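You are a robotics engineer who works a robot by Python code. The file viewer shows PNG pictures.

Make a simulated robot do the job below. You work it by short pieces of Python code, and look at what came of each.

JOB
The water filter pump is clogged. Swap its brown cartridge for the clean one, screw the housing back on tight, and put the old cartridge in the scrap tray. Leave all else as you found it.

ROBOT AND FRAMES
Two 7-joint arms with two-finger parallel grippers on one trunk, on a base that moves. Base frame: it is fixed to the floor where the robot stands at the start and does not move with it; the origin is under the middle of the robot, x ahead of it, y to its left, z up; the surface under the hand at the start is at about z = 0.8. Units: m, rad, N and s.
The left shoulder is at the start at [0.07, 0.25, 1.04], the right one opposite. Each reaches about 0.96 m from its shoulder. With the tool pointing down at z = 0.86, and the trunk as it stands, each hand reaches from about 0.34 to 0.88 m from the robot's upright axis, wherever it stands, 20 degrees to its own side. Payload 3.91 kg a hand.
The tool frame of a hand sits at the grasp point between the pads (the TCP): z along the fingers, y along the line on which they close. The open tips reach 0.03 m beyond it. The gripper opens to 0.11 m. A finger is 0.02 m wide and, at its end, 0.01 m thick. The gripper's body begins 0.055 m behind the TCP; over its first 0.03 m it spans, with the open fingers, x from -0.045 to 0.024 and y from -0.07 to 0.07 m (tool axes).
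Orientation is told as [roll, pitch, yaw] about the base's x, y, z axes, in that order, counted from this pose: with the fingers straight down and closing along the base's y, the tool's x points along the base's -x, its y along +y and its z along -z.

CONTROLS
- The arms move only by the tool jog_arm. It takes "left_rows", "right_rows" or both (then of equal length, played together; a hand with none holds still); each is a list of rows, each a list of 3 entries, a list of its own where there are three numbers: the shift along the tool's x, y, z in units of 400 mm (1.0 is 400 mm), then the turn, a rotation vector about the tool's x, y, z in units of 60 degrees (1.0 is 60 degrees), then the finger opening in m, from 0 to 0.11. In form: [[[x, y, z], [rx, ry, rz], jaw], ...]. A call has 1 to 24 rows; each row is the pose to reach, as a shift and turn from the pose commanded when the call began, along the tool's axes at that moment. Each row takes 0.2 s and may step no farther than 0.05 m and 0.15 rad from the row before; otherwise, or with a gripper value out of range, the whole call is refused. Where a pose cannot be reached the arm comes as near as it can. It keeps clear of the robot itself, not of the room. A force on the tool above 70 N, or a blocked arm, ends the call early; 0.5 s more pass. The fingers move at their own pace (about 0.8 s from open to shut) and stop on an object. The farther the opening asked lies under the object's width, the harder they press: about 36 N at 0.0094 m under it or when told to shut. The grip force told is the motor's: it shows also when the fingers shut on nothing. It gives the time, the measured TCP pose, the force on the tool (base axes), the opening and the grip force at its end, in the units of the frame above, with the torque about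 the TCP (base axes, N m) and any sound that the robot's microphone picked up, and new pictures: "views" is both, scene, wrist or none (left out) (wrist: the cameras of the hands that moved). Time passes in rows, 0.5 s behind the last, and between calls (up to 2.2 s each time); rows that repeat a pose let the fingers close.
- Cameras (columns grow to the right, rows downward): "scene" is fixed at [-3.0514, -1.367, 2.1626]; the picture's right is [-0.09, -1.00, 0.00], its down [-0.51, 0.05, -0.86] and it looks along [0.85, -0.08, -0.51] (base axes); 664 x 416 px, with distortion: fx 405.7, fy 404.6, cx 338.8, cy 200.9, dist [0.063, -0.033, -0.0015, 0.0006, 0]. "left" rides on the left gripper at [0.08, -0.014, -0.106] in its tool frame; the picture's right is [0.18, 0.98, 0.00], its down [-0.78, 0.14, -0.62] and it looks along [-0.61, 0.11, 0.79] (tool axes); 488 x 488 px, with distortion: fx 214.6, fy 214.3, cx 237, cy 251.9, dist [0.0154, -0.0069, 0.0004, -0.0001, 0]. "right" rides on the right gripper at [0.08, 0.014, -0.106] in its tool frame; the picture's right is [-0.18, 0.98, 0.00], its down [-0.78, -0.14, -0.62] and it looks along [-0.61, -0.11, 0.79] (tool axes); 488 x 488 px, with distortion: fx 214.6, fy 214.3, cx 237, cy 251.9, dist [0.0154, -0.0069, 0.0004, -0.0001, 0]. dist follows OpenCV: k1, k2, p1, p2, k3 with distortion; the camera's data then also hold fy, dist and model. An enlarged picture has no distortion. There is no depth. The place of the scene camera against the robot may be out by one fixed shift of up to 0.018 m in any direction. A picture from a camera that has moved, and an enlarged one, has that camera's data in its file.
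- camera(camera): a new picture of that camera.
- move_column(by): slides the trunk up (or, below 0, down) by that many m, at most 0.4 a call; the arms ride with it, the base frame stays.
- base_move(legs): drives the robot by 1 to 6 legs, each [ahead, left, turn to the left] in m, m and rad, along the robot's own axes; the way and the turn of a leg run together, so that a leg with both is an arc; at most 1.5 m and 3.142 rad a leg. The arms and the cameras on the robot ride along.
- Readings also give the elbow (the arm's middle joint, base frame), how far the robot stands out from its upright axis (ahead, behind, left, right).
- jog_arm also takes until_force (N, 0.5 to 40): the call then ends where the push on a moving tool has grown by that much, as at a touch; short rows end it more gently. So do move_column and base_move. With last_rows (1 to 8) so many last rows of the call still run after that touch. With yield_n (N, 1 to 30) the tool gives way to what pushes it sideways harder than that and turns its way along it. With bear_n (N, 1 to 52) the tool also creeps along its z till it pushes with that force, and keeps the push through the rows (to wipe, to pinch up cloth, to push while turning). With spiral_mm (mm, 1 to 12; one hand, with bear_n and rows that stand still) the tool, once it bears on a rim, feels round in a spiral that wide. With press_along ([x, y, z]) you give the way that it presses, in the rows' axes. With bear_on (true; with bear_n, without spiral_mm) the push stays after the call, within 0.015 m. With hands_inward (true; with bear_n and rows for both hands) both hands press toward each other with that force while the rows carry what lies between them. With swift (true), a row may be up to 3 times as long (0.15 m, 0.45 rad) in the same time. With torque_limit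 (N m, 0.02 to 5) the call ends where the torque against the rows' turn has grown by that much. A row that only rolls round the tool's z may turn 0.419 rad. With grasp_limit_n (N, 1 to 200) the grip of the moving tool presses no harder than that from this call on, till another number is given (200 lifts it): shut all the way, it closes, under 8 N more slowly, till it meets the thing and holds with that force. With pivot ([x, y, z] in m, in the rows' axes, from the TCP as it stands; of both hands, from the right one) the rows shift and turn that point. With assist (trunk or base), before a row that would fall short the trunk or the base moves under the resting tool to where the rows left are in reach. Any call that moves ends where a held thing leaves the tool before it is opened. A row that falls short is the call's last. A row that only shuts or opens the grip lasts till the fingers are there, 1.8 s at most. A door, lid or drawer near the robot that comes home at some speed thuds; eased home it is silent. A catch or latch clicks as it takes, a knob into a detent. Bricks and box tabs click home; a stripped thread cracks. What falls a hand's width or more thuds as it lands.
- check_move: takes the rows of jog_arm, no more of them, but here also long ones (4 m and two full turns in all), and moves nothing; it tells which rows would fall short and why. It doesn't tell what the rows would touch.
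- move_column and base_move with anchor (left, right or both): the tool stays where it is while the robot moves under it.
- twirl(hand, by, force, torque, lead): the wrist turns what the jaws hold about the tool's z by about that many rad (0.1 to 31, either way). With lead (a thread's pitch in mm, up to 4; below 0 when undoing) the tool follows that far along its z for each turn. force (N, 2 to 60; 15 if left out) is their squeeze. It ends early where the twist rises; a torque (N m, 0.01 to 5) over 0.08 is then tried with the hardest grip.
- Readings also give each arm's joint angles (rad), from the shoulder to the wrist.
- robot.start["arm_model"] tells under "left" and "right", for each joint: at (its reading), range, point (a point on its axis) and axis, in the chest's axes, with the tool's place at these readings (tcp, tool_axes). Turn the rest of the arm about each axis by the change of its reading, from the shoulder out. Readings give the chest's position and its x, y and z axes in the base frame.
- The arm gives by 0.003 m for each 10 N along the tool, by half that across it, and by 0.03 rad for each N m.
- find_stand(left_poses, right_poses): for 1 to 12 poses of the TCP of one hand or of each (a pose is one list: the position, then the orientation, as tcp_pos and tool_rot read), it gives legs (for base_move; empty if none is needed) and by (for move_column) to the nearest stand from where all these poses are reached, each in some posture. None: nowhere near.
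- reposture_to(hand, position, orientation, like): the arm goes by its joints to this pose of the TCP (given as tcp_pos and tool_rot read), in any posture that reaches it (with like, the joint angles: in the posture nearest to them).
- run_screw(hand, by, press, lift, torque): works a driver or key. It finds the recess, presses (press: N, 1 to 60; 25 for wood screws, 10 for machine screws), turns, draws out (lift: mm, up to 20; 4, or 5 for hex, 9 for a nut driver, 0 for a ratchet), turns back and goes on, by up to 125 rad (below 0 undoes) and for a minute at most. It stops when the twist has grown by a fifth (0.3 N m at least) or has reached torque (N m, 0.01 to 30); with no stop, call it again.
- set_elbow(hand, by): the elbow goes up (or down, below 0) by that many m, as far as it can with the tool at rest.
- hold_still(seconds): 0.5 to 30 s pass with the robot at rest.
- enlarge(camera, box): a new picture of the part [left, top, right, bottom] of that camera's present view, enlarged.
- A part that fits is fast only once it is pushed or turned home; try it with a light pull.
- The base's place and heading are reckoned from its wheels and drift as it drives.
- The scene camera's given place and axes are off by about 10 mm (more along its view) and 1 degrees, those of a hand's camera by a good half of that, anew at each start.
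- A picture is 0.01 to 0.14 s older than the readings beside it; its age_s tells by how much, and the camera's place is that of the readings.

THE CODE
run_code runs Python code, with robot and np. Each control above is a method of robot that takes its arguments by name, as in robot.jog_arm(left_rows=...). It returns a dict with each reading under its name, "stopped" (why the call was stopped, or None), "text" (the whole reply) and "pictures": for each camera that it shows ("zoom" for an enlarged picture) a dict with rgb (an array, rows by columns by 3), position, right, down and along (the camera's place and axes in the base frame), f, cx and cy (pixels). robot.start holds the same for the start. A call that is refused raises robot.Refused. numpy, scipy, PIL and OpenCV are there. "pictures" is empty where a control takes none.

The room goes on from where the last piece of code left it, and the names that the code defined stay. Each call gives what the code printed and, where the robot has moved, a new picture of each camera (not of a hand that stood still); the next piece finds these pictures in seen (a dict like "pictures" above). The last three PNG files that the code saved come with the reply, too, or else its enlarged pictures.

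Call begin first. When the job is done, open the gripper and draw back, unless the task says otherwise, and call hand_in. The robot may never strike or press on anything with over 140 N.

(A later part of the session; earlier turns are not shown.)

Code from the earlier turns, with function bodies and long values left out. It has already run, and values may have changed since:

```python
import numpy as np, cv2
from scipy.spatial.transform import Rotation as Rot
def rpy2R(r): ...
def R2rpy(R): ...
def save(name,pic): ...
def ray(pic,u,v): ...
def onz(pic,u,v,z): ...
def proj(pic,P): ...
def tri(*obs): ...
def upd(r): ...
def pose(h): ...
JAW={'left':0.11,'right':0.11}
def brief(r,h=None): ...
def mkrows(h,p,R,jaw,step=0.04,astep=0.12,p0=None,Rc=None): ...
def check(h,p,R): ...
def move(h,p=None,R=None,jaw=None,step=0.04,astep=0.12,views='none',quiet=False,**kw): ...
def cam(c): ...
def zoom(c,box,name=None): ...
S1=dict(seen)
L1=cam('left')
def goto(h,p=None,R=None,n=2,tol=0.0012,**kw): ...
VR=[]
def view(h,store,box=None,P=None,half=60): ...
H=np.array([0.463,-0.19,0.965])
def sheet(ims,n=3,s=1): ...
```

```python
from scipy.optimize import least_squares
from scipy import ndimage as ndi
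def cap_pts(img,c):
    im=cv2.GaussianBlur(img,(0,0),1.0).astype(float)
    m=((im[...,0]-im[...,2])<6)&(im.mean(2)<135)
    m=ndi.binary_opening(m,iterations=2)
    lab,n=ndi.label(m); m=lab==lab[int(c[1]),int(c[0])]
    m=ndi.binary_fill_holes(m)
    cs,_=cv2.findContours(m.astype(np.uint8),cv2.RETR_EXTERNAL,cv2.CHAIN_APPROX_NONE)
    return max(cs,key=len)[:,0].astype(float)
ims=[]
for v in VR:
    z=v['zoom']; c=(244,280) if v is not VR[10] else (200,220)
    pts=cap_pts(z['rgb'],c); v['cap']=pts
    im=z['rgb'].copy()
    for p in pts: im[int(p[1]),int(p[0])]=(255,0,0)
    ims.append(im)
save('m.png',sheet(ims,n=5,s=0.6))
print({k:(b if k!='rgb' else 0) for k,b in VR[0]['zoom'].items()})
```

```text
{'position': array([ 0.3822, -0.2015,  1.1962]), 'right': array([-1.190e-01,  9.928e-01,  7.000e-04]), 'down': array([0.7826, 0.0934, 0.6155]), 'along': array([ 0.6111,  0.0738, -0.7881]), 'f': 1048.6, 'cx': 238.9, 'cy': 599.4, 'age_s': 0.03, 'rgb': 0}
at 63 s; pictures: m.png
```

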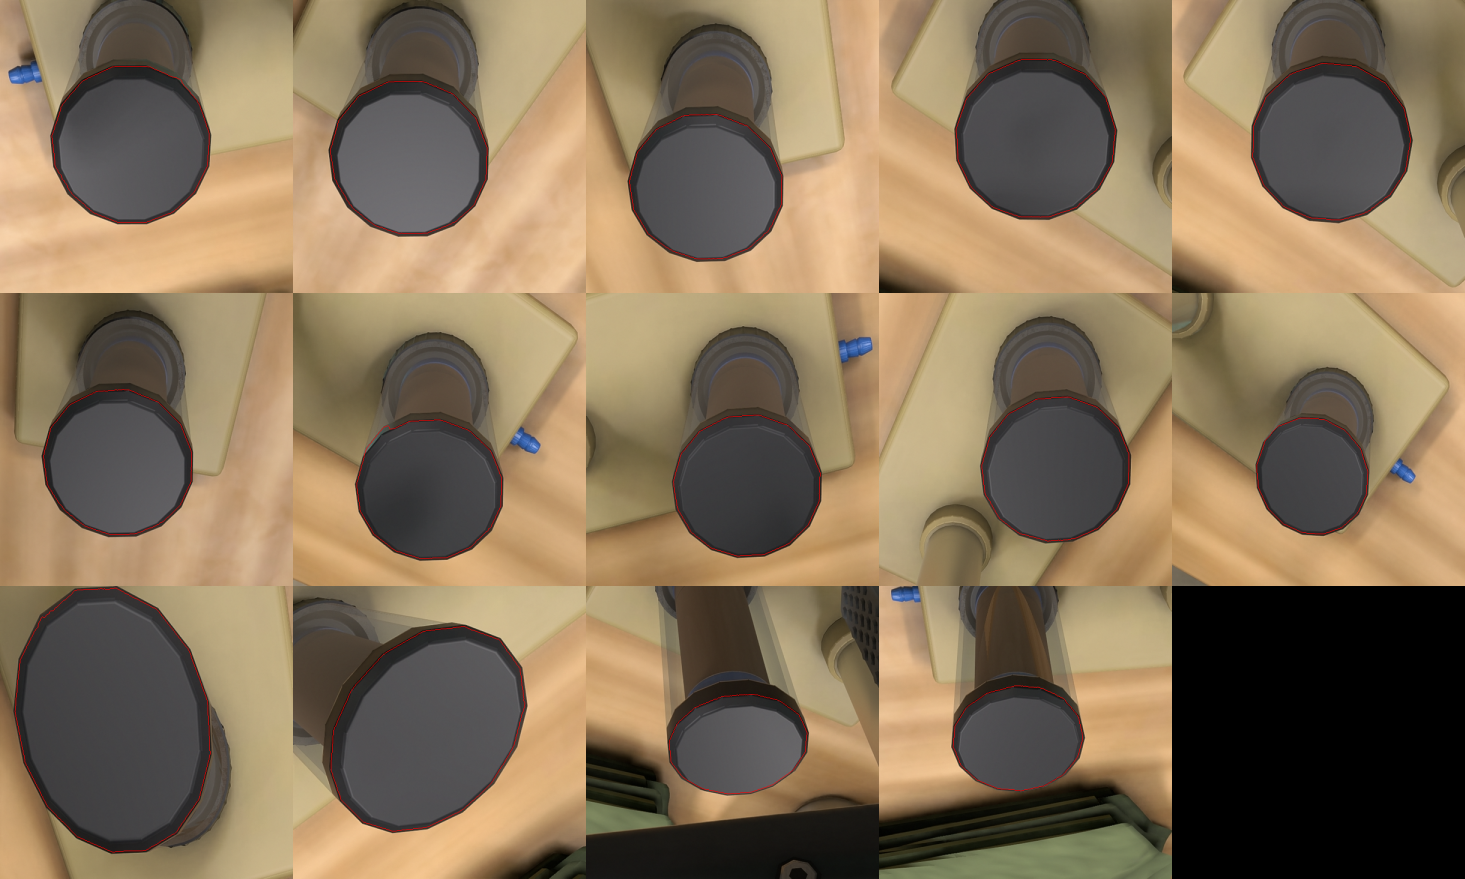

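```python
def CR(pic): 
    M=np.stack([pic['right'],pic['down'],pic['along']],1); u,s,vt=np.linalg.svd(M); return u@vt
def norm_pts(pic,uv):
    K=np.array([[pic['f'],0,pic['cx']],[0,pic.get('fy',pic['f']),pic['cy']],[0,0,1]])
    d=pic.get('dist',None); d=np.zeros(5) if d is None else np.array(d,float)
    p=cv2.undistortPoints(np.array(uv,float).reshape(-1,1,2),K,d)[:,0]
    return np.c_[p,np.ones(len(p))]
def corr(pic,c):
    R=CR(pic); return np.array(pic['position'])+R@c[:3], R@Rot.from_rotvec(c[3:6]).as_matrix()
sift=cv2.SIFT_create(contrastThreshold=0.01)
def feats(pic,hand):
    g=cv2.cvtColor(pic['rgb'],cv2.COLOR_RGB2GRAY)
    m=np.zeros_like(g); m[:280]=255
    if hand=='right': m[225:,90:175]=0; m[200:,305:420]=0
    else: m[195:,70:180]=0; m[220:,300:400]=0; m[260:,:200]=0
    g2=cv2.resize(g,None,fx=2,fy=2,interpolation=cv2.INTER_CUBIC); m2=cv2.resize(m,None,fx=2,fy=2,interpolation=cv2.INTER_NEAREST)
    k,d=sift.detectAndCompute(g2,m2)
    return (np.array([p.pt for p in k])-0.75)/2,d
def matches(pics,hand):
    F=[feats(p,hand) for p in pics]; out=[]
    bf=cv2.BFMatcher()
    for i in range(len(pics)):
        for j in range(i+1,len(pics)):
            ms=[m for m,n in bf.knnMatch(F[i][1],F[j][1],k=2) if m.distance<0.7*n.distance]
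            if len(ms)<4: continue
            a=norm_pts(pics[i],F[i][0][[m.queryIdx for m in ms]]); b=norm_pts(pics[j],F[j][0][[m.trainIdx for m in ms]])
            t=np.array(pics[j]['position'])-pics[i]['position']
            if np.linalg.norm(t)<0.03: continue
            e=epi(a,b,*corr(pics[i],np.zeros(6)),*corr(pics[j],np.zeros(6)))
            ok=abs(e)<0.04
            if ok.sum()>=3: out.append((i,j,a[ok][:40],b[ok][:40]))
    return out
def epi(a,b,o1,R1,o2,R2):
    d1=a@R1.T;d2=b@R2.T;d1/=np.linalg.norm(d1,axis=1)[:,None];d2/=np.linalg.norm(d2,axis=1)[:,None]
    t=(o2-o1)/np.linalg.norm(o2-o1)
    n1=np.cross(t,d1);n2=np.cross(t,d2)
    return (n1*d2).sum(1)/np.sqrt((n1**2).sum(1)+(n2**2).sum(1))
picsR=[v['full'] for v in VR]
MR=matches(picsR,'right'); print(len(MR),sum(len(m[2]) for m in MR))
capn=[norm_pts(v['zoom'],v['cap'][::max(1,len(v['cap'])//40)]) for v in VR]
def camv(x,i,pics,off):
    o,R=corr(pics[i],x[:6]); e=x[off+6*i:off+6*i+6]
    return o+e[:3],Rot.from_rotvec(e[3:]).as_matrix()@R
def resR(x):
    out=[x[:3]/0.005,x[3:6]/0.012]
    C=[camv(x,i,picsR,10) for i in range(len(VR))]
    for i,(o,R) in enumerate(C):
        d=capn[i]@R.T; P=o+d*((x[8]-o[2])/d[:,2])[:,None]
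        out.append((np.linalg.norm(P[:,:2]-x[6:8],axis=1)-x[9])/0.0006)
        e=x[10+6*i:16+6*i]; out+= [e[:3]/0.0008,e[3:]/0.002]
    for i,j,a,b in MR: out.append(epi(a,b,*C[i],*C[j])/0.003)
    return np.concatenate(out)
x0=np.r_[np.zeros(6),0.463,-0.19,0.965,0.03,np.zeros(6*len(VR))]
s=least_squares(resR,x0,loss='soft_l1',x_scale=0.001)
np.set_printoptions(precision=4,suppress=True,linewidth=200)
print(s.x[:10],s.cost,len(s.fun)); print(s.x[10:].reshape(-1,6))
print(np.sqrt(np.diag(np.linalg.inv(s.jac.T@s.jac)))[:10])
CAL={'right':s.x[:6].copy()}; xR=s.x.copy()
```

```text
83 1654
[ 0.0009 -0.0038 -0.0035  0.0026  0.0023 -0.0062  0.4539 -0.1963  0.9762  0.0276] 2214.3494468166323 2327
[[-0.0005 -0.0007  0.0009  0.0015  0.0015  0.0033]
 [-0.0003 -0.0005  0.0002  0.0005 -0.0005 -0.0004]
 [-0.001   0.0014  0.0009 -0.0004 -0.0002  0.0016]
 [ 0.0005 -0.0001 -0.0002  0.001   0.0007  0.0012]
 [-0.0001 -0.0008  0.0005 -0.001   0.0009  0.0009]
 [ 0.0001 -0.0008  0.     -0.0012  0.0011  0.0002]
 [ 0.0006 -0.0004 -0.     -0.0014  0.0001 -0.002 ]
 [-0.0008 -0.0004 -0.0011  0.0003 -0.001  -0.0003]
 [ 0.0004  0.0001 -0.0001  0.0008 -0.0028  0.0003]
 [ 0.0001  0.0005  0.0011 -0.0011  0.0017 -0.0003]
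 [-0.0001  0.0002  0.0004 -0.0006 -0.0008  0.0006]
 [ 0.0014  0.0008 -0.0014 -0.0015  0.0002 -0.0027]
 [-0.0013  0.0006 -0.0013  0.0008  0.0004 -0.0009]
 [ 0.0011  0.0006 -0.0008 -0.0011  0.001  -0.001 ]]
[0.0006 0.0042 0.0054 0.0011 0.0035 0.0045 0.0004 0.0004 0.007  0.0002]
at 63 s; pictures: none, as the robot has not moved
```

```python
H=np.array([0.454,-0.196,0.97])
for p,rot in [([0.46,-0.22,1.12],[0,0.5,0.0]),([0.46,-0.28,1.10],[0.5,0,0.0]),([0.46,-0.36,1.02],[0.9,0,0.3]),([0.52,-0.33,1.0],[0,0.9,-1.2]),([0.55,-0.33,1.0],[0,1.2,-1.0])]:
    print(p,rot); check('right',p,rpy2R(rot))
```

```text
[0.46, -0.22, 1.12] [0, 0.5, 0.0]
every row is in reach
[0.46, -0.28, 1.1] [0.5, 0, 0.0]
every row is in reach
[0.46, -0.36, 1.02] [0.9, 0, 0.3]
every row is in reach
[0.52, -0.33, 1.0] [0, 0.9, -1.2]
every row is in reach
[0.55, -0.33, 1.0] [0, 1.2, -1.0]
every row is in reach
at 63 s; pictures: scene
```

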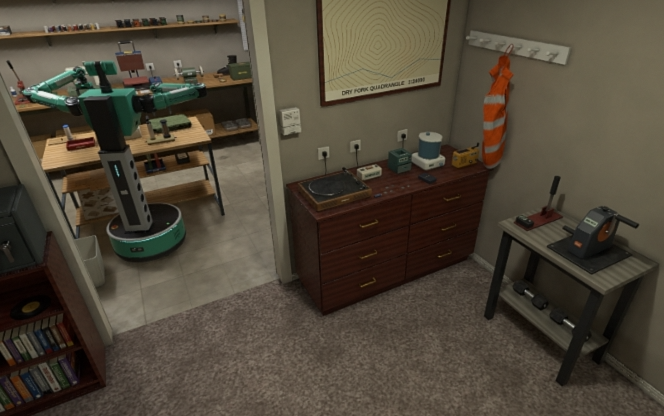

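```python
n0=len(VR)
for p,rot in [([0.46,-0.22,1.12],[0,0.5,0.0]),([0.46,-0.28,1.10],[0.5,0,0.0]),([0.44,-0.34,1.04],[0.8,0,0.3]),([0.43,-0.34,1.02],[0.2,-0.5,0.8])]:
    goto('right',p,rot,n=1)
    view('right',VR,P=H,half=50)
save('m.png',sheet([v['full']['rgb'] for v in VR[n0:]],n=2))
save('m2.png',sheet([v['zoom']['rgb'] for v in VR[n0:]],n=2))
```

```text
right pos [0.4595, -0.2187, 1.1195] rot [-0.002, 0.498, -0.001] F [-0.6, -0.2, -0.6] T [0.04, -0.02, 0.01] open 0.1102 gf 0.1 elb [0.3506, -0.5312, 1.2773] q [1.712, 0.84, -1.618, 1.908, -1.019, 1.822, -2.011]
right pos [0.4608, -0.2811, 1.0976] rot [0.503, 0.002, -0.003] F [1.3, -0.4, -0.8] T [0.03, -0.02, -0.01] open 0.1102 gf 0.1 elb [0.1927, -0.6302, 1.2392] q [1.587, 1.307, -1.501, 2.136, -1.176, 1.269, -2.347]
right pos [0.4401, -0.3382, 1.0387] rot [0.797, 0.001, 0.308] F [-0.6, -0.1, 0.8] T [-0.01, -0.01, 0.0] open 0.1102 gf 0.1 elb [0.1503, -0.6418, 1.1974] q [1.023, 1.391, -1.124, 1.946, -0.902, 1.368, -3.018]
  OFF by 0.0115 0.454 
  OFF by 0.0107 0.453 
right pos [0.4344, -0.3401, 1.0297] rot [0.572, -0.265, 0.478] F [-0.1, -0.3, -0.2] T [0.01, -0.02, -0.01] open 0.1102 gf 0.1 elb [0.163, -0.5245, 0.9583] q [0.246, 0.75, 0.148, 2.079, -1.529, 2.005, -3.007]
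at 75 s; pictures: scene, right, m.png, m2.png
```

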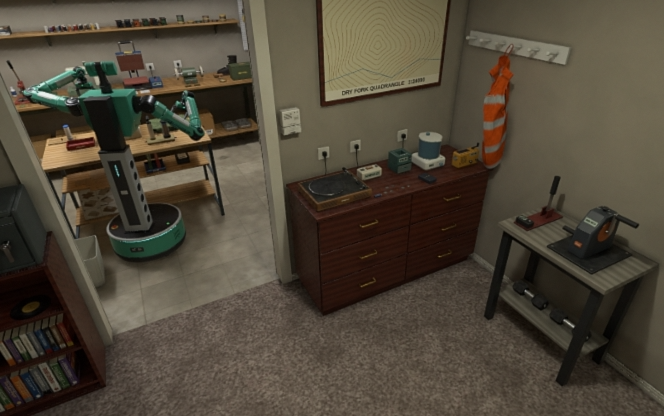

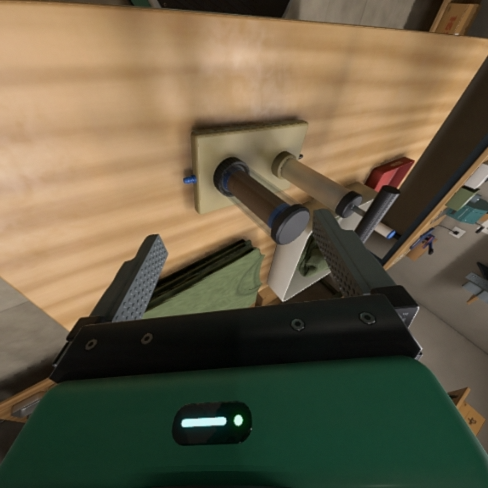

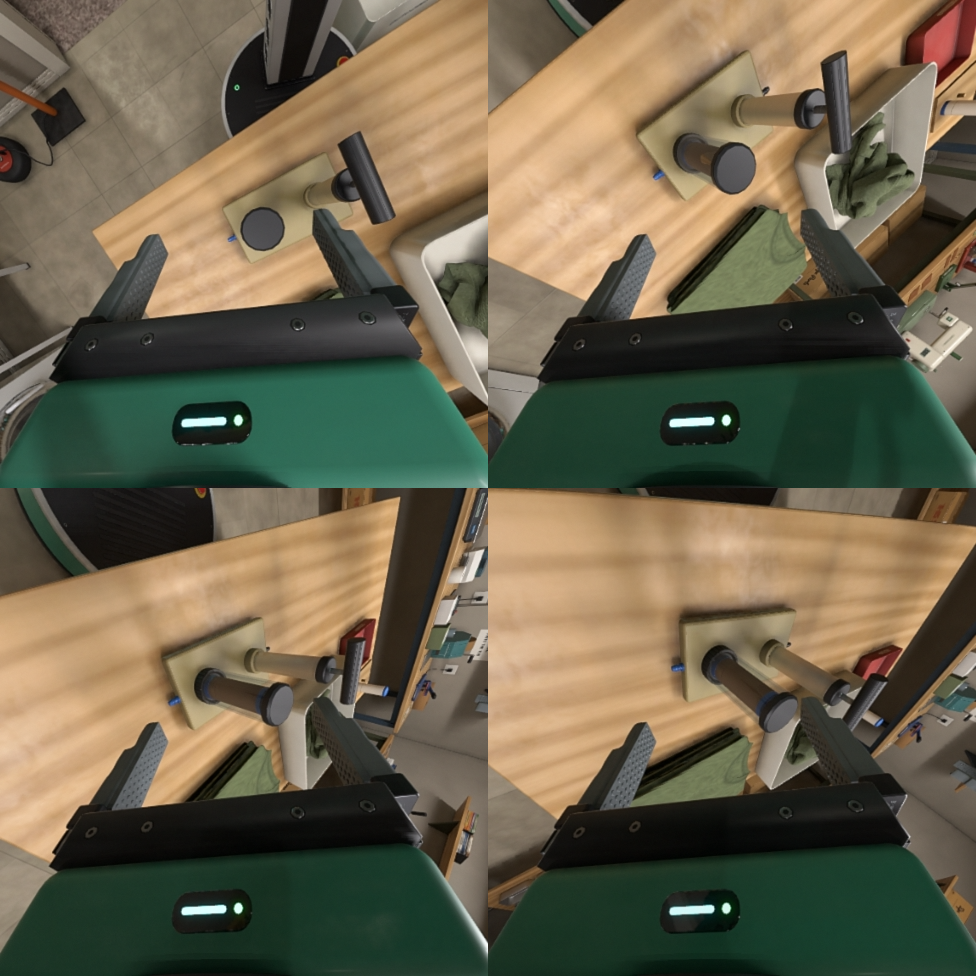

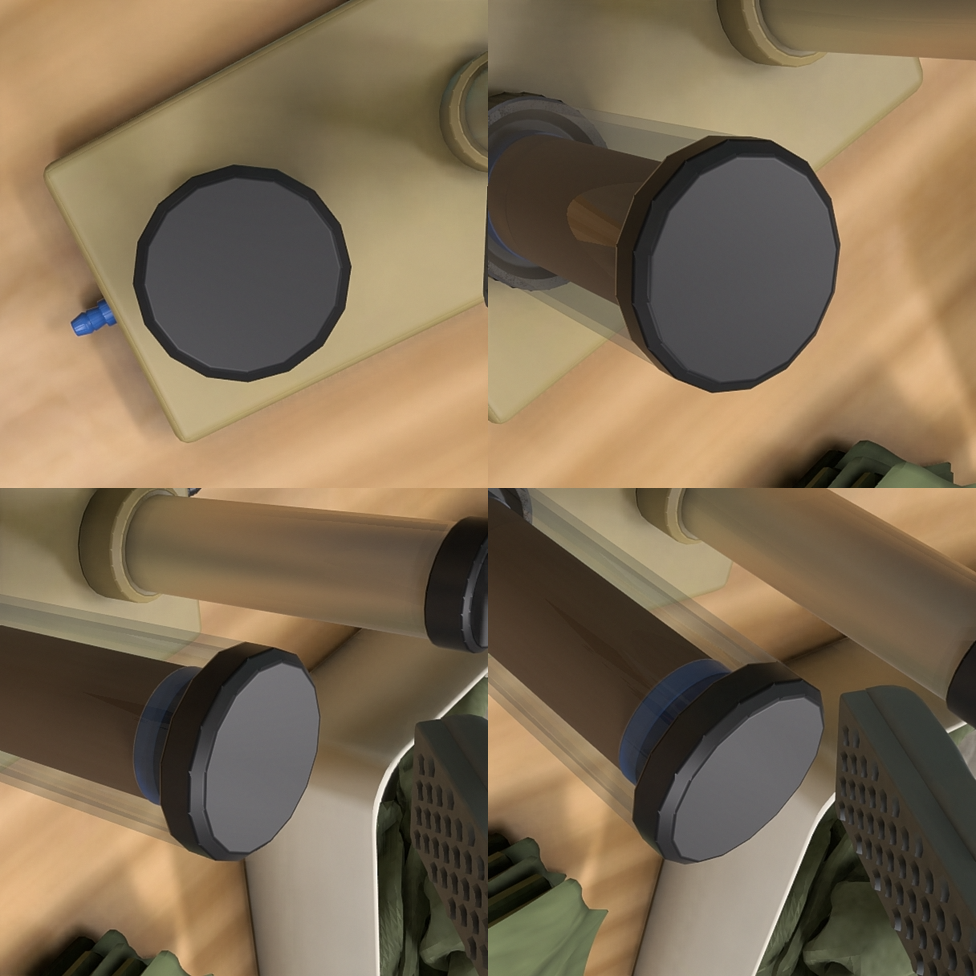

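```python
ZC=zoom('right',[185,120,305,240],'z0.png')
goto('right',[0.45,-0.32,1.12],[0,0,-0.3],n=1)
for v in VR[n0:]:
    c=proj(v['zoom'],H+[0,0,0.003])[0]
    v['cap']=cap_pts(v['zoom']['rgb'],c)
picsR=[v['full'] for v in VR]
MR=matches(picsR,'right'); print(len(MR),sum(len(m[2]) for m in MR))
capn=[norm_pts(v['zoom'],v['cap'][::max(1,len(v['cap'])//40)]) for v in VR]
x0=np.r_[xR,np.zeros(6*(len(VR)-n0))]
s=least_squares(resR,x0,loss='soft_l1',x_scale=0.001)
print(s.x[:10],s.cost,len(s.fun)); print(s.x[10:].reshape(-1,6)[-5:])
print(np.sqrt(np.diag(np.linalg.inv(s.jac.T@s.jac)))[:10])
CAL={'right':s.x[:6].copy()}; xR=s.x.copy()
```

```text
right pos [0.4498, -0.3193, 1.1203] rot [-0.004, 0.0, -0.302] F [-0.2, -0.2, 0.3] T [-0.01, 0.04, -0.03] open 0.1102 gf 0.0 elb [0.2555, -0.596, 1.1532] q [1.086, 1.072, -0.756, 2.189, -1.545, 2.012, -1.81]
129 2451
[ 0.0014 -0.0071  0.0008  0.003  -0.0011 -0.0029  0.4539 -0.1963  0.9701  0.0277] 3423.640023235753 3316
[[ 0.0007  0.0007 -0.0003 -0.0009  0.0031 -0.0005]
 [ 0.0003 -0.0008 -0.0022  0.0026 -0.0012  0.0003]
 [-0.0009 -0.0012  0.001  -0.0041 -0.0037 -0.0016]
 [ 0.0004  0.0001  0.0001 -0.0095  0.0008 -0.005 ]
 [ 0.0006  0.0031  0.001  -0.0175  0.0082 -0.0012]]
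[0.0004 0.0008 0.0014 0.001  0.0017 0.0021 0.0003 0.0003 0.0013 0.0001]
at 77 s; pictures: scene, right, z0.png
```

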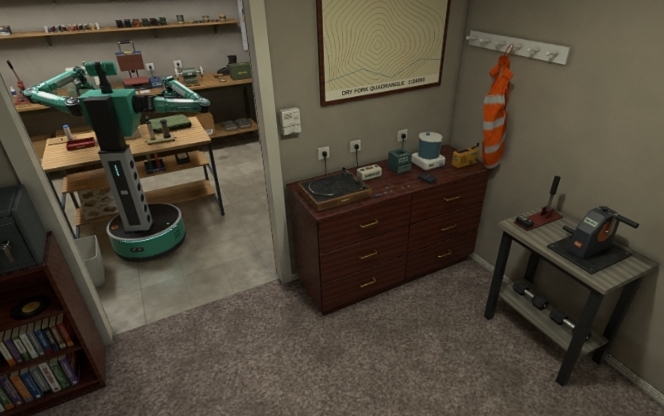

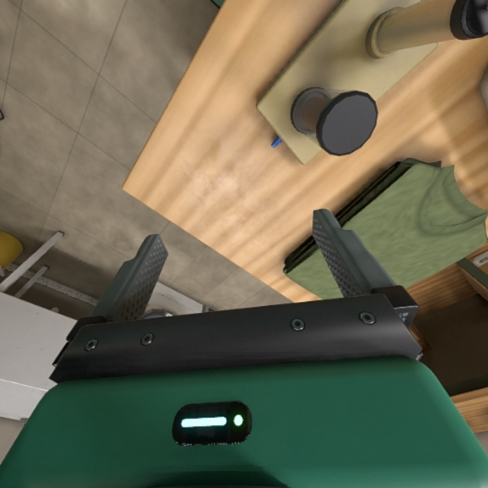

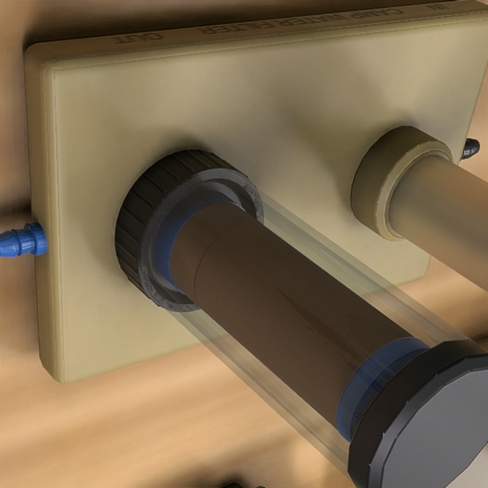

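```python
for i in (12,13,16,17): capn[i]=capn[i][:0]
s=least_squares(resR,xR,loss='cauchy',x_scale=0.001)
print(s.x[:10],s.cost,len(s.fun)); print(s.x[10:].reshape(-1,6)[-5:])
CAL={'right':s.x[:6].copy()}; xR=s.x.copy()
def fixpic(pic,hand,e=None):
    o,R=corr(pic,CAL[hand])
    if e is not None: o=o+e[:3]; R=Rot.from_rotvec(e[3:]).as_matrix()@R
    q=dict(pic); q.update(position=o,right=R[:,0],down=R[:,1],along=R[:,2]); return q
FR=[fixpic(v['full'],'right',xR[10+6*i:16+6*i]) for i,v in enumerate(VR)]
ZCf=fixpic(ZC,'right',xR[-6:])
def up(pic,k=2):
    q=dict(pic); q['rgb']=cv2.resize(pic['rgb'],None,fx=k,fy=k,interpolation=cv2.INTER_CUBIC)
    q['f']=pic['f']*k; q['fy']=pic.get('fy',pic['f'])*k; q['cx']=(pic['cx']+0.5)*k-0.5; q['cy']=(pic['cy']+0.5)*k-0.5
    return q
# hand-picked points (full views)
print('bench corner',tri((FR[11],90,183),(FR[10],194,254),(FR[13],20,117),(FR[14],93,231),(FR[9],286,257),(FR[7],434,187)))
print('base corner near-right',tri((FR[13],211,166),(FR[14],223,206),(FR[11],246,109),(FR[15],149,133),(ZCf,50,68)))
print('base corner far-right',tri((FR[14],252,263),(FR[11],292,177),(FR[15],196,199),(ZCf,62,380),(FR[7],265,100)))
print('base corner near-left',tri((FR[14],327,153),(FR[15],262,51),(FR[13],346,154)))
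print('handle far end',tri((FR[14],382,218),(FR[15],352,149),(FR[6],122,77),(FR[5],320,50)))
print('handle near end',tri((FR[14],350,137),(FR[15],345,55),(FR[6],100,193),(FR[5],172,20)))
print('pump cap',tri((FR[14],348,186),(FR[15],325,108),(FR[6],133,136),(FR[8],205,256)))
```

```text
[ 0.0012 -0.0057 -0.0023  0.0001 -0.0002 -0.0029  0.4541 -0.1961  0.9736  0.0276] 1194.9040090255694 3148
[[ 0.0002  0.0009 -0.0002 -0.0007  0.0003 -0.0003]
 [-0.0012 -0.0006 -0.001   0.0019 -0.0006  0.0003]
 [-0.     -0.0001  0.0009 -0.0009 -0.003   0.0001]
 [ 0.0007 -0.0002  0.0001 -0.      0.0012 -0.0022]
 [-0.      0.0001  0.      0.0007  0.0045  0.0002]]
bench corner (array([ 0.414 , -0.573 ,  0.7906]), [0.002, 0.0003, 0.0035, 0.0019, 0.0042, 0.0044])
base corner near-right (array([ 0.4092, -0.265 ,  0.8212]), [0.0022, 0.0023, 0.0007, 0.0005, 0.0029])
base corner far-right (array([ 0.5296, -0.2256,  0.8184]), [0.0028, 0.0016, 0.003, 0.0024, 0.0021])
base corner near-left (array([ 0.3431, -0.0554,  0.8125]), [0.0004, 0.0018, 0.0018])
handle far end (array([ 0.4613, -0.0709,  1.0099]), [0.0027, 0.0002, 0.0008, 0.002])
handle near end (array([ 0.3743, -0.103 ,  1.0153]), [0.0025, 0.0014, 0.0007, 0.0012])
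pump cap (array([ 0.4186, -0.0894,  0.9764]), [0.0002, 0.0047, 0.0021, 0.0026])
at 77 s; pictures: none, as the robot has not moved
```

```python
EST={h:pose(h) for h in ('left','right')}
def fuse(h,p,R,g=0.3):
    pm,Rm=pose(h); dr=Rot.from_matrix(Rm@R.T).as_rotvec()
    if np.linalg.norm(pm-p)>0.005 or np.linalg.norm(dr)>0.03: EST[h]=(pm,Rm); return False
    EST[h]=(p+g*(pm-p),Rot.from_rotvec(g*dr).as_matrix()@R); return True
def reach(h,p,R):
    rows=mkrows(h,p,R,JAW[h],0.045,0.14,*EST[h])
    if len(rows)>24:
        idx=np.unique(np.linspace(0,len(rows)-1,24).round().astype(int)); rows=[rows[i] for i in idx]
    t=robot.check_move(**{h+'_rows':rows})['text']
    return t.startswith('every row is in reach'),t
def mv(h,p=None,R=None,jaw=None,step=0.04,astep=0.12,g=0.3,chk=True,quiet=False,hold=0,**kw):
    p0,Rc=EST[h]
    p=p0 if p is None else np.array(p,float)
    if R is None: R=Rc
    if np.shape(R)==(3,): R=rpy2R(R)
    if chk:
        ok,t=reach(h,p,R)
        if not ok: raise RuntimeError(t)
    if jaw is not None: JAW[h]=jaw
    for it in range(20):
        p0,Rc=EST[h]
        rows=mkrows(h,p,R,JAW[h],step,astep,p0,Rc)
        rows+= [rows[-1]]*hold
        last=len(rows)<=24; rows=rows[:24]
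        r=upd(robot.jog_arm(**{h+'_rows':rows},views='none',**kw))
        pe=p0+Rc@np.array(rows[-1][0])*0.4; Re=Rc@Rot.from_rotvec(np.array(rows[-1][1])*np.pi/3).as_matrix()
        if r['stopped']: EST[h]=pose(h); break
        if g>0:
            if not fuse(h,pe,Re,g): print('  reset EST; miss',np.round(pose(h)[0]-pe,4))
        else: EST[h]=(pe,Re)
        if last: break
    if not quiet or r['stopped']: brief(r,h)
    return r
VL=[]
C0=np.array([0.556,0.646,0.925])
for p,rot in [([0.54,0.62,1.08],[0,0,0]),([0.556,0.646,1.04],[0,0,0.0]),([0.556,0.646,1.04],[0,0,0.9]),([0.556,0.646,1.04],[0,0,-0.9]),([0.556,0.646,1.04],[0,0,-1.8]),([0.556,0.646,1.04],[0,0,-2.7]),([0.556,0.646,1.04],[0,0,-3.6])]:
    try: mv('left',p,rot)
    except RuntimeError as e: print(p,rot,e); continue
    view('left',VL,P=C0,half=45)
save('m.png',sheet([v['full']['rgb'] for v in VL],n=4,s=0.75))
save('m2.png',sheet([v['zoom']['rgb'] for v in VL],n=4,s=0.75))
```

```text
[0.54, 0.62, 1.08] [0, 0, 0] left hand would fall short: row 7 (row 7: joint 7 at its end (1 is at the shoulder); short by 0.005 m and 0.0 rad; another posture of the arm reaches the last pose; with assist the robot looks for a place from which the rows are in reach)
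[0.556, 0.646, 1.04] [0, 0, 0.0] left hand would fall short: row 8 (row 8: joint 7 at its end (1 is at the shoulder); short by 0.041 m and 0.0 rad; another posture of the arm reaches the last pose; with assist the robot looks for a place from which the rows are in reach)
left pos [0.5564, 0.6446, 1.0405] rot [-0.005, -0.001, 0.899] F [0.3, -0.6, 0.1] T [0.01, 0.0, -0.03] open 0.11 gf 0.0 elb [0.1822, 0.6342, 1.2361] q [1.494, 1.337, -1.496, 1.365, -1.585, 1.56, -2.213]
[0.556, 0.646, 1.04] [0, 0, -0.9] left hand would fall short: row 7, 8, 9, 10, 11, 12, 13 (row 7: joint 7 at its end (1 is at the shoulder); short by 0.002 m and 0.157 rad; another posture of the arm reaches the last pose; with assist the robot looks for a place from which the rows are in reach)
[0.556, 0.646, 1.04] [0, 0, -1.8] left hand would fall short: row 7, 8, 9, 10, 11, 12, 13, 14, 15, 16, 17, 18, 19, 20 (row 7: joint 7 at its end (1 is at the shoulder); short by 0.002 m and 0.14 rad; another posture of the arm reaches the last pose; with assist the robot looks for a place from which the rows are in reach)
left pos [0.5578, 0.6447, 1.0413] rot [0.004, -0.002, -2.694] F [0.0, 0.4, -0.2] T [0.0, 0.01, 0.02] open 0.11 gf 0.0 elb [0.1839, 0.6325, 1.2292] q [1.445, 1.328, -1.431, 1.354, -1.6, 1.578, 0.473]
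left pos [0.5568, 0.6437, 1.0399] rot [-0.003, 0.003, 2.683] F [0.8, -0.3, 0.0] T [0.0, 0.01, 0.0] open 0.11 gf 0.0 elb [0.1844, 0.6328, 1.2307] q [1.461, 1.333, -1.452, 1.363, -1.599, 1.569, -0.429]
at 88 s; pictures: scene, left, m.png, m2.png
```

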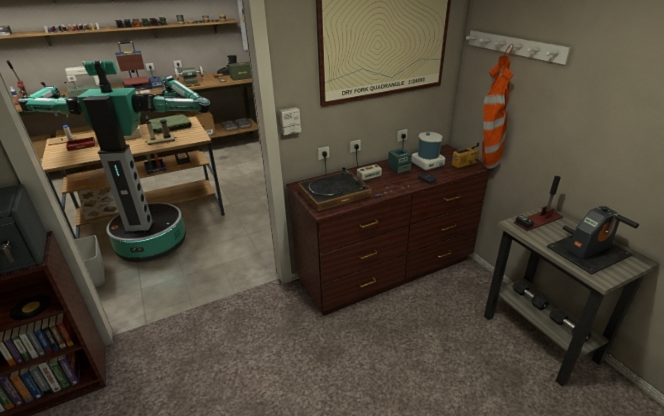

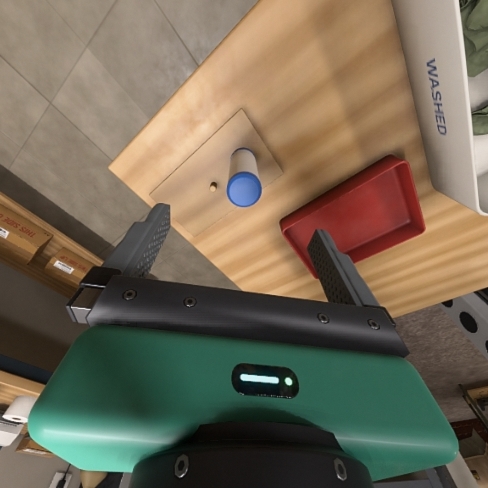

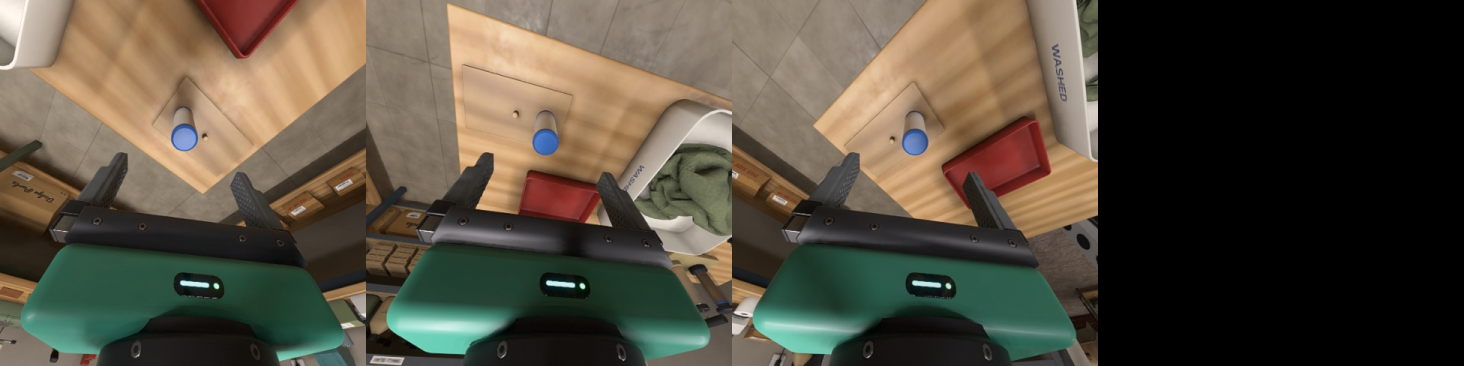

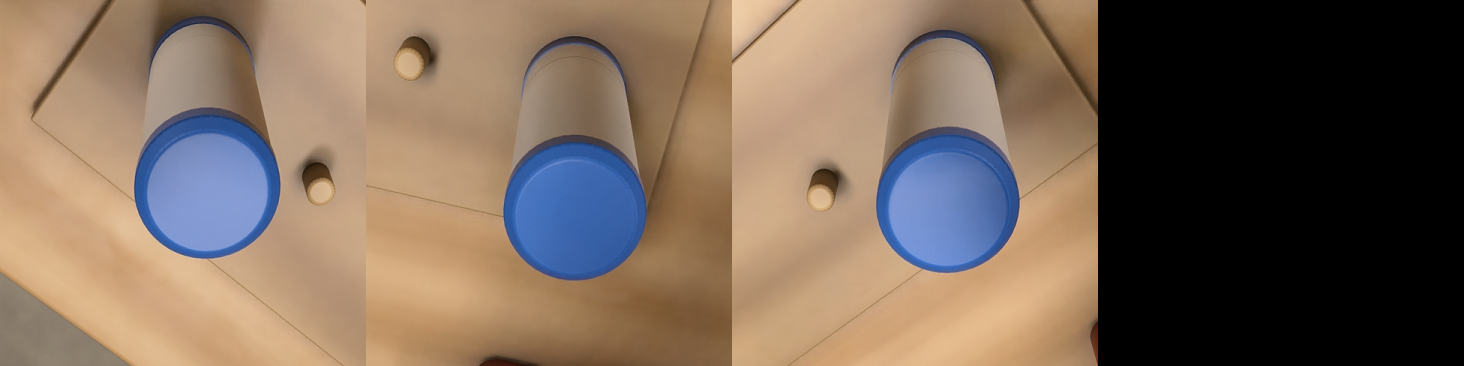

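```python
for p,rot in [([0.556,0.646,1.04],[0,0,4.4]),([0.556,0.646,1.04],[0,0,5.3]),([0.556,0.646,1.12],[0,0,3.2]),([0.556,0.646,1.02],[0,0,1.8]),([0.556,0.646,1.07],[0,0.45,1.2]),([0.50,0.60,1.05],[0,0,0.9]),([0.52,0.62,1.06],[0.4,0,1.2]),([0.50,0.68,1.06],[-0.4,0,1.2]),([0.53,0.60,1.06],[0,-0.3,1.2]),([0.45,0.52,1.10],[0,0,1.2])]:
    try: mv('left',p,rot)
    except RuntimeError as e: print(p,rot,e); continue
    view('left',VL,P=C0,half=45)
save('m.png',sheet([v['full']['rgb'] for v in VL[3:]],n=5,s=0.6))
save('m2.png',sheet([v['zoom']['rgb'] for v in VL[3:]],n=5,s=0.6))
```

```text
left pos [0.5572, 0.6477, 1.0406] rot [-0.001, -0.004, -1.882] F [-0.4, -0.2, 0.1] T [0.01, -0.06, -0.03] open 0.11 gf 0.2 elb [0.1851, 0.6332, 1.2274] q [1.443, 1.332, -1.429, 1.354, -1.602, 1.58, 1.279]
left pos [0.5575, 0.645, 1.0408] rot [-0.001, 0.002, -0.98] F [0.2, -0.1, 0.3] T [0.02, 0.06, -0.03] open 0.11 gf 0.1 elb [0.1853, 0.6357, 1.2309] q [1.461, 1.33, -1.45, 1.358, -1.6, 1.576, 2.187]
left pos [0.5567, 0.6464, 1.1202] rot [0.001, 0.002, -3.085] F [-0.3, -1.9, 0.4] T [0.0, 0.03, 0.02] open 0.11 gf 0.2 elb [0.1856, 0.6346, 1.2459] q [1.55, 1.321, -1.36, 1.344, -1.618, 1.751, 0.077]
left pos [0.557, 0.6464, 1.0201] rot [0.0, -0.001, 1.801] F [0.4, -1.1, -0.4] T [-0.01, -0.01, -0.02] open 0.11 gf 0.0 elb [0.1842, 0.6347, 1.2289] q [1.386, 1.328, -1.421, 1.356, -1.607, 1.527, -1.314]
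left pos [0.5577, 0.6449, 1.0714] rot [0.001, 0.447, 1.2] F [0.0, 0.7, 0.2] T [-0.04, -0.02, 0.01] open 0.11 gf 0.1 elb [0.2286, 0.6173, 1.2283] q [1.419, 1.21, -1.326, 0.99, -1.29, 1.866, -2.103]
left pos [0.5003, 0.5986, 1.0506] rot [0.0, 0.0, 0.9] F [-1.3, 0.4, -0.8] T [-0.02, 0.01, -0.04] open 0.11 gf 0.1 elb [0.1294, 0.6463, 1.2376] q [1.361, 1.47, -1.351, 1.653, -1.59, 1.58, -2.061]
left pos [0.5205, 0.6206, 1.0594] rot [0.403, 0.001, 1.203] F [0.3, -0.1, -0.1] T [0.02, -0.04, -0.01] open 0.11 gf 0.0 elb [0.2157, 0.622, 1.233] q [1.459, 1.246, -1.442, 1.382, -1.707, 1.974, -1.826]
left pos [0.4995, 0.6813, 1.0597] rot [-0.399, 0.003, 1.199] F [-0.2, 0.6, 0.0] T [-0.01, -0.02, 0.03] open 0.11 gf 0.0 elb [0.0621, 0.6499, 1.2521] q [1.333, 1.642, -1.375, 1.539, -1.36, 1.175, -2.084]
left pos [0.5301, 0.602, 1.061] rot [0.001, -0.309, 1.203] F [0.7, 0.7, 0.7] T [-0.01, 0.02, 0.02] open 0.11 gf 0.1 elb [0.1464, 0.6449, 1.233] q [1.347, 1.422, -1.33, 1.742, -1.908, 1.578, -1.63]
left pos [0.4506, 0.5199, 1.0986] rot [-0.003, 0.001, 1.199] F [-0.2, 0.4, -0.6] T [0.0, 0.01, 0.0] open 0.11 gf 0.1 elb [0.1013, 0.6476, 1.2444] q [1.37, 1.539, -1.244, 1.953, -1.529, 1.684, -1.529]
at 115 s; pictures: scene, left, m.png, m2.png
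```

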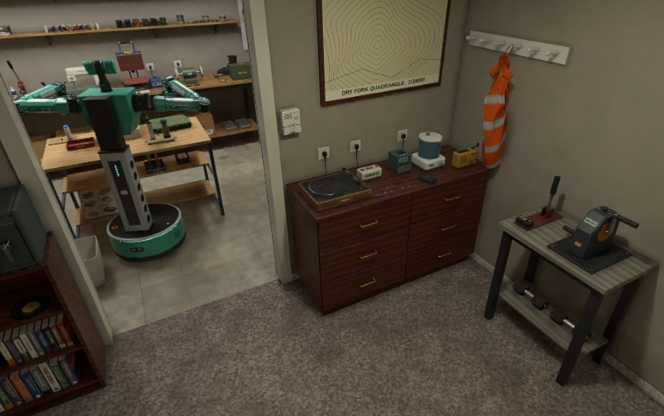

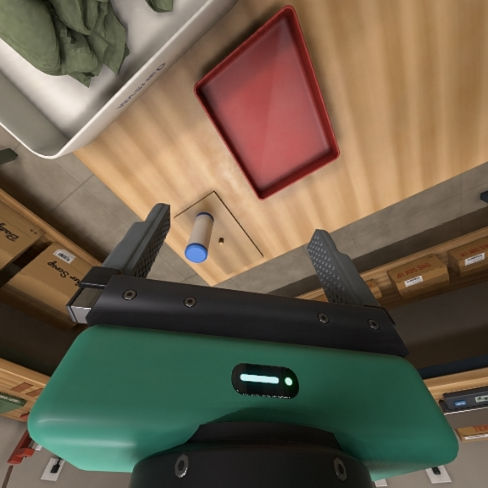

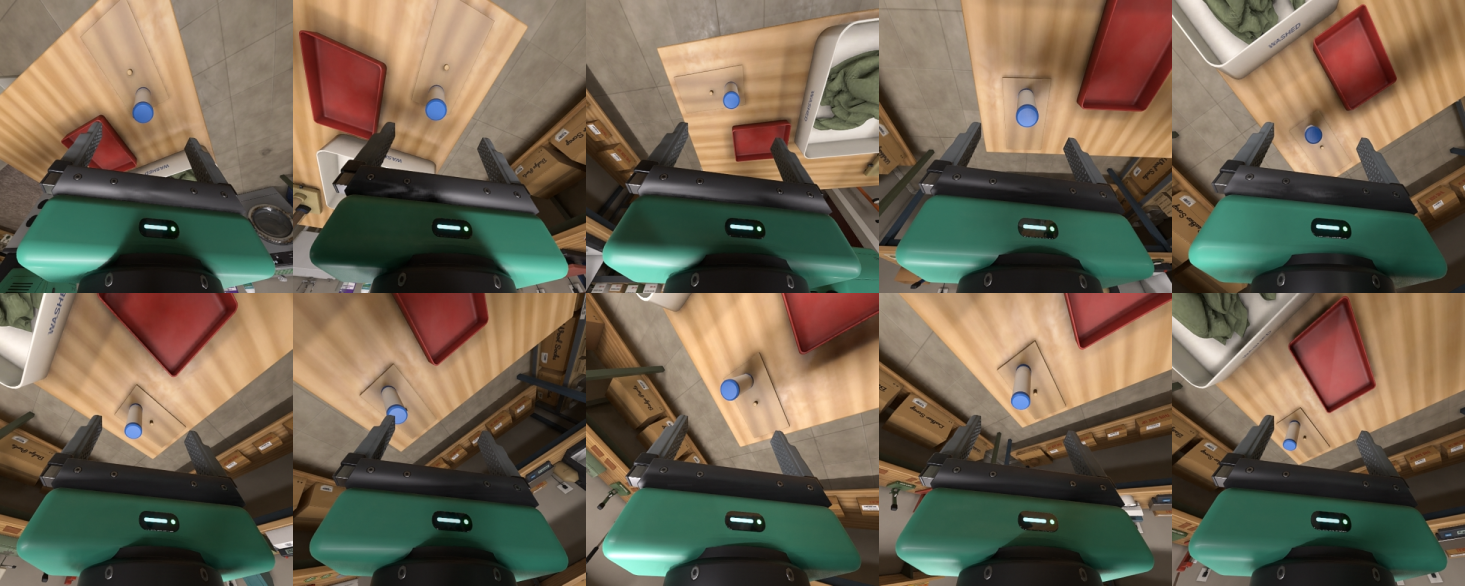

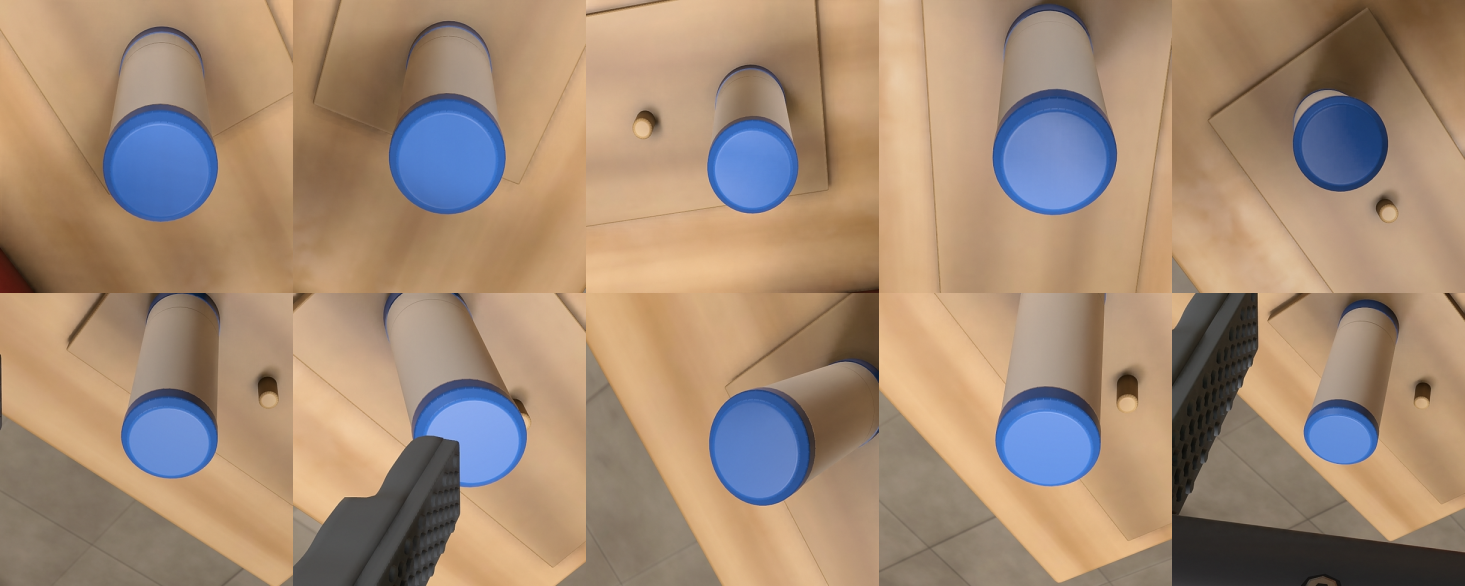

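```python
def blue_mask(img,th=5):
    im=cv2.GaussianBlur(img,(0,0),0.8).astype(float)
    return (im[...,2]-im[...,0])>th
def blue_pts(img,c=None,th=5):
    m=ndi.binary_opening(blue_mask(img,th)&(cv2.GaussianBlur(img,(0,0),0.8).astype(float)[...,2]-cv2.GaussianBlur(img,(0,0),0.8).astype(float)[...,1]>12),iterations=3)
    lab,n=ndi.label(m); k=np.argmax(np.bincount(lab.ravel())[1:])+1 if c is None else lab[int(c[1]),int(c[0])]
    m=ndi.binary_fill_holes(lab==k)
    cs,_=cv2.findContours(m.astype(np.uint8),cv2.RETR_EXTERNAL,cv2.CHAIN_APPROX_NONE)
    return max(cs,key=len)[:,0].astype(float)
def cyl_dist(o,d,c,z0,z1):
    t0=(z0-o[2])/d[:,2]; t1=(z1-o[2])/d[:,2]
    t=((c-o[:2])*d[:,:2]).sum(1)/(d[:,:2]**2).sum(1)
    t=np.clip(t,np.minimum(t0,t1),np.maximum(t0,t1))
    return np.linalg.norm(o[:2]+d[:,:2]*t[:,None]-c,axis=1)
ims=[]
for v in VL:
    v['cap']=blue_pts(v['zoom']['rgb']); im=v['zoom']['rgb'].copy()
    for p in v['cap']: cv2.circle(im,(int(p[0]),int(p[1])),1,(255,0,0),-1)
    ims.append(im)
save('m.png',sheet(ims,n=5,s=0.6))
picsL=[v['full'] for v in VL]
ML=matches(picsL,'left'); print(len(ML),sum(len(m[2]) for m in ML))
capL=[norm_pts(v['zoom'],v['cap'][::max(1,len(v['cap'])//40)]) for v in VL]
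def resL(x):
    out=[x[:3]/0.005,x[3:6]/0.012]
    C=[camv(x,i,picsL,11) for i in range(len(VL))]
    for i,(o,R) in enumerate(C):
        out.append((cyl_dist(o,capL[i]@R.T,x[6:8],x[8]-x[10],x[8])-x[9])/0.0004)
        e=x[11+6*i:17+6*i]; out+= [e[:3]/0.0008,e[3:]/0.002]
    for i,j,a,b in ML: out.append(epi(a,b,*C[i],*C[j])/0.003)
    return np.concatenate(out)
x0=np.r_[np.zeros(6),0.556,0.646,0.92,0.018,0.007,np.zeros(6*len(VL))]
s=least_squares(resL,x0,loss='soft_l1',x_scale=0.001)
s=least_squares(resL,s.x,loss='cauchy',x_scale=0.001)
print(s.x[:11],s.cost,len(s.fun)); print(s.x[11:].reshape(-1,6))
print(np.sqrt(np.diag(np.linalg.inv(s.jac.T@s.jac)))[:11])
CAL['left']=s.x[:6].copy(); xL=s.x.copy()
```

```text
67 1068
[-0.0036 -0.0011 -0.011  -0.0039 -0.0071 -0.005   0.5532  0.6436  0.9265  0.0192  0.0064] 619.3822223586358 1701
[[-0.0012 -0.0001 -0.0012 -0.0001 -0.0003  0.0003]
 [ 0.0003  0.0004  0.0004  0.0004 -0.0006 -0.0004]
 [ 0.     -0.0012  0.0006  0.0026  0.0013 -0.0008]
 [-0.0006 -0.0003 -0.0006  0.0002 -0.0006  0.0008]
 [-0.0002 -0.0001 -0.0011 -0.0001 -0.0017 -0.0004]
 [ 0.0009 -0.0001 -0.0007  0.0001 -0.0002  0.    ]
 [-0.0004  0.     -0.002   0.0003  0.0013  0.0001]
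 [ 0.0002  0.0004  0.0001  0.0004  0.0004  0.0016]
 [ 0.     -0.0004 -0.0012  0.0005 -0.0006 -0.    ]
 [ 0.0003  0.0009  0.0003 -0.0008 -0.0007 -0.0004]
 [-0.     -0.0011  0.0007 -0.0005  0.0008 -0.0001]
 [-0.0004  0.0004  0.0008 -0.0005 -0.0002 -0.0001]
 [ 0.0008  0.0002  0.0005 -0.0016 -0.0001 -0.0004]]
[0.0005 0.001  0.0021 0.0016 0.002  0.0025 0.0004 0.0004 0.0018 0.0002 0.0002]
at 115 s; pictures: m.png
```

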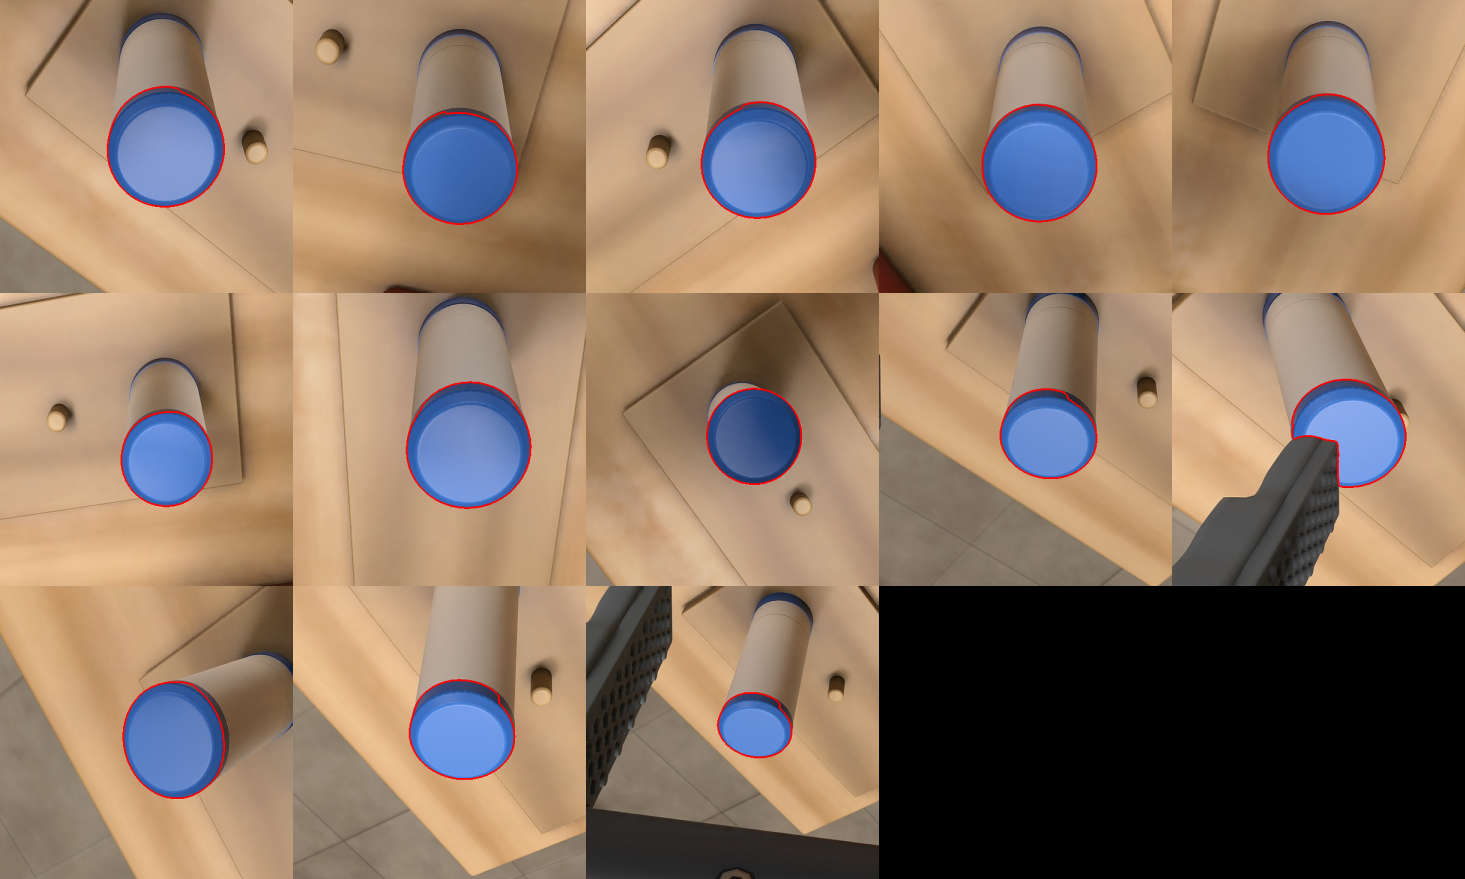

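```python
FL=[fixpic(v['full'],'left',xL[11+6*i:17+6*i]) for i,v in enumerate(VL)]
ZL=[fixpic(v['zoom'],'left',xL[11+6*i:17+6*i]) for i,v in enumerate(VL)]
L1f=fixpic(L1,'left'); S1f=fixpic(S1['left'],'left')
k=1/0.6
print('peg top',tri((ZL[0],256*k,153*k),(ZL[1],(328-293)*k,50*k),(ZL[2],(657-586)*k,157*k),(ZL[8],(1147-879)*k,(398-293)*k),(ZL[12],(836-586)*k,(694-586)*k)))
print('board corner',tri((ZL[0],27*k,95*k),(ZL[7],(624-586)*k,(412-293)*k),(ZL[5],242*k,(482-293)*k),(ZL[8],(948-879)*k,(349-293)*k)))
for n,a,b in [('tray near-right',(288,7),(268,57)),('tray far-right',(196,87),(274,149)),('tray far-left',(262,197),(378,128)),('tray near-left',(339,153),(396,24))]:
    print(n,tri((FL[12],*a),(L1f,*b)))
for n,a,b in [('tub near-right',(218,127),(70,133)),('tub near-left',(409,86),(243,91)),('tub far-left',(374,254),(267,252))]:
    print(n,tri((S1f,*a),(L1f,*b)))
PA=np.array([0.4186,-0.0885])
ax=np.array([np.sin(0.305),-np.cos(0.305),0])
def Rz_x(z,x):
    z=np.array(z,float);z/=np.linalg.norm(z);x=np.array(x,float);x-=z*(x@z);x/=np.linalg.norm(x);return np.stack([x,np.cross(z,x),z],1)
for tilt in (0.2,0.4,0.6):
  for up_ in (1,-1):
    R=Rz_x(ax*np.cos(tilt)+[0,0,-np.sin(tilt)],[0,0,up_])
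    p=np.r_[PA,0.89]
    print(tilt,up_,R2rpy(R),reach('left',p,R)[1][:400])
```

```text
peg top (array([0.5303, 0.6991, 0.8247]), [0.0006, 0.0005, 0.0003, 0.0002, 0.0006])
board corner (array([0.5758, 0.608 , 0.9356]), [0.0057, 0.0285, 0.02, 0.0206])
tray near-right (array([0.3668, 0.374 , 0.8343]), [0.0014, 0.0014])
tray far-right (array([0.4984, 0.4242, 0.8314]), [0.0003, 0.0003])
tray far-left (array([0.4265, 0.5869, 0.8725]), [0.0016, 0.0016])
tray near-left (array([0.2999, 0.5468, 0.8531]), [0.0019, 0.0019])
tub near-right (array([0.5293, 0.0492, 0.8795]), [0.0008, 0.0008])
tub near-left (array([0.4162, 0.3422, 0.8838]), [0.0007, 0.0007])
tub far-left (array([0.7233, 0.4634, 0.8972]), [0.0074, 0.0074])
0.2 1 [0.     1.3708 1.8758] every row is in reach
0.2 -1 [ 0.     -1.3708 -1.2658] left hand would fall short: row 9 (row 9: joint 4 at its end (1 is at the shoulder); short by 0.012 m and 0.052 rad; another posture of the arm reaches the last pose; with assist the robot looks for a place from which the rows are in reach)
0.4 1 [0.     1.1708 1.8758] every row is in reach
0.4 -1 [ 0.     -1.1708 -1.2658] every row is in reach
0.6 1 [0.     0.9708 1.8758] every row is in reach
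0.6 -1 [-0.     -0.9708 -1.2658] every row is in reach
at 115 s; pictures: scene
```

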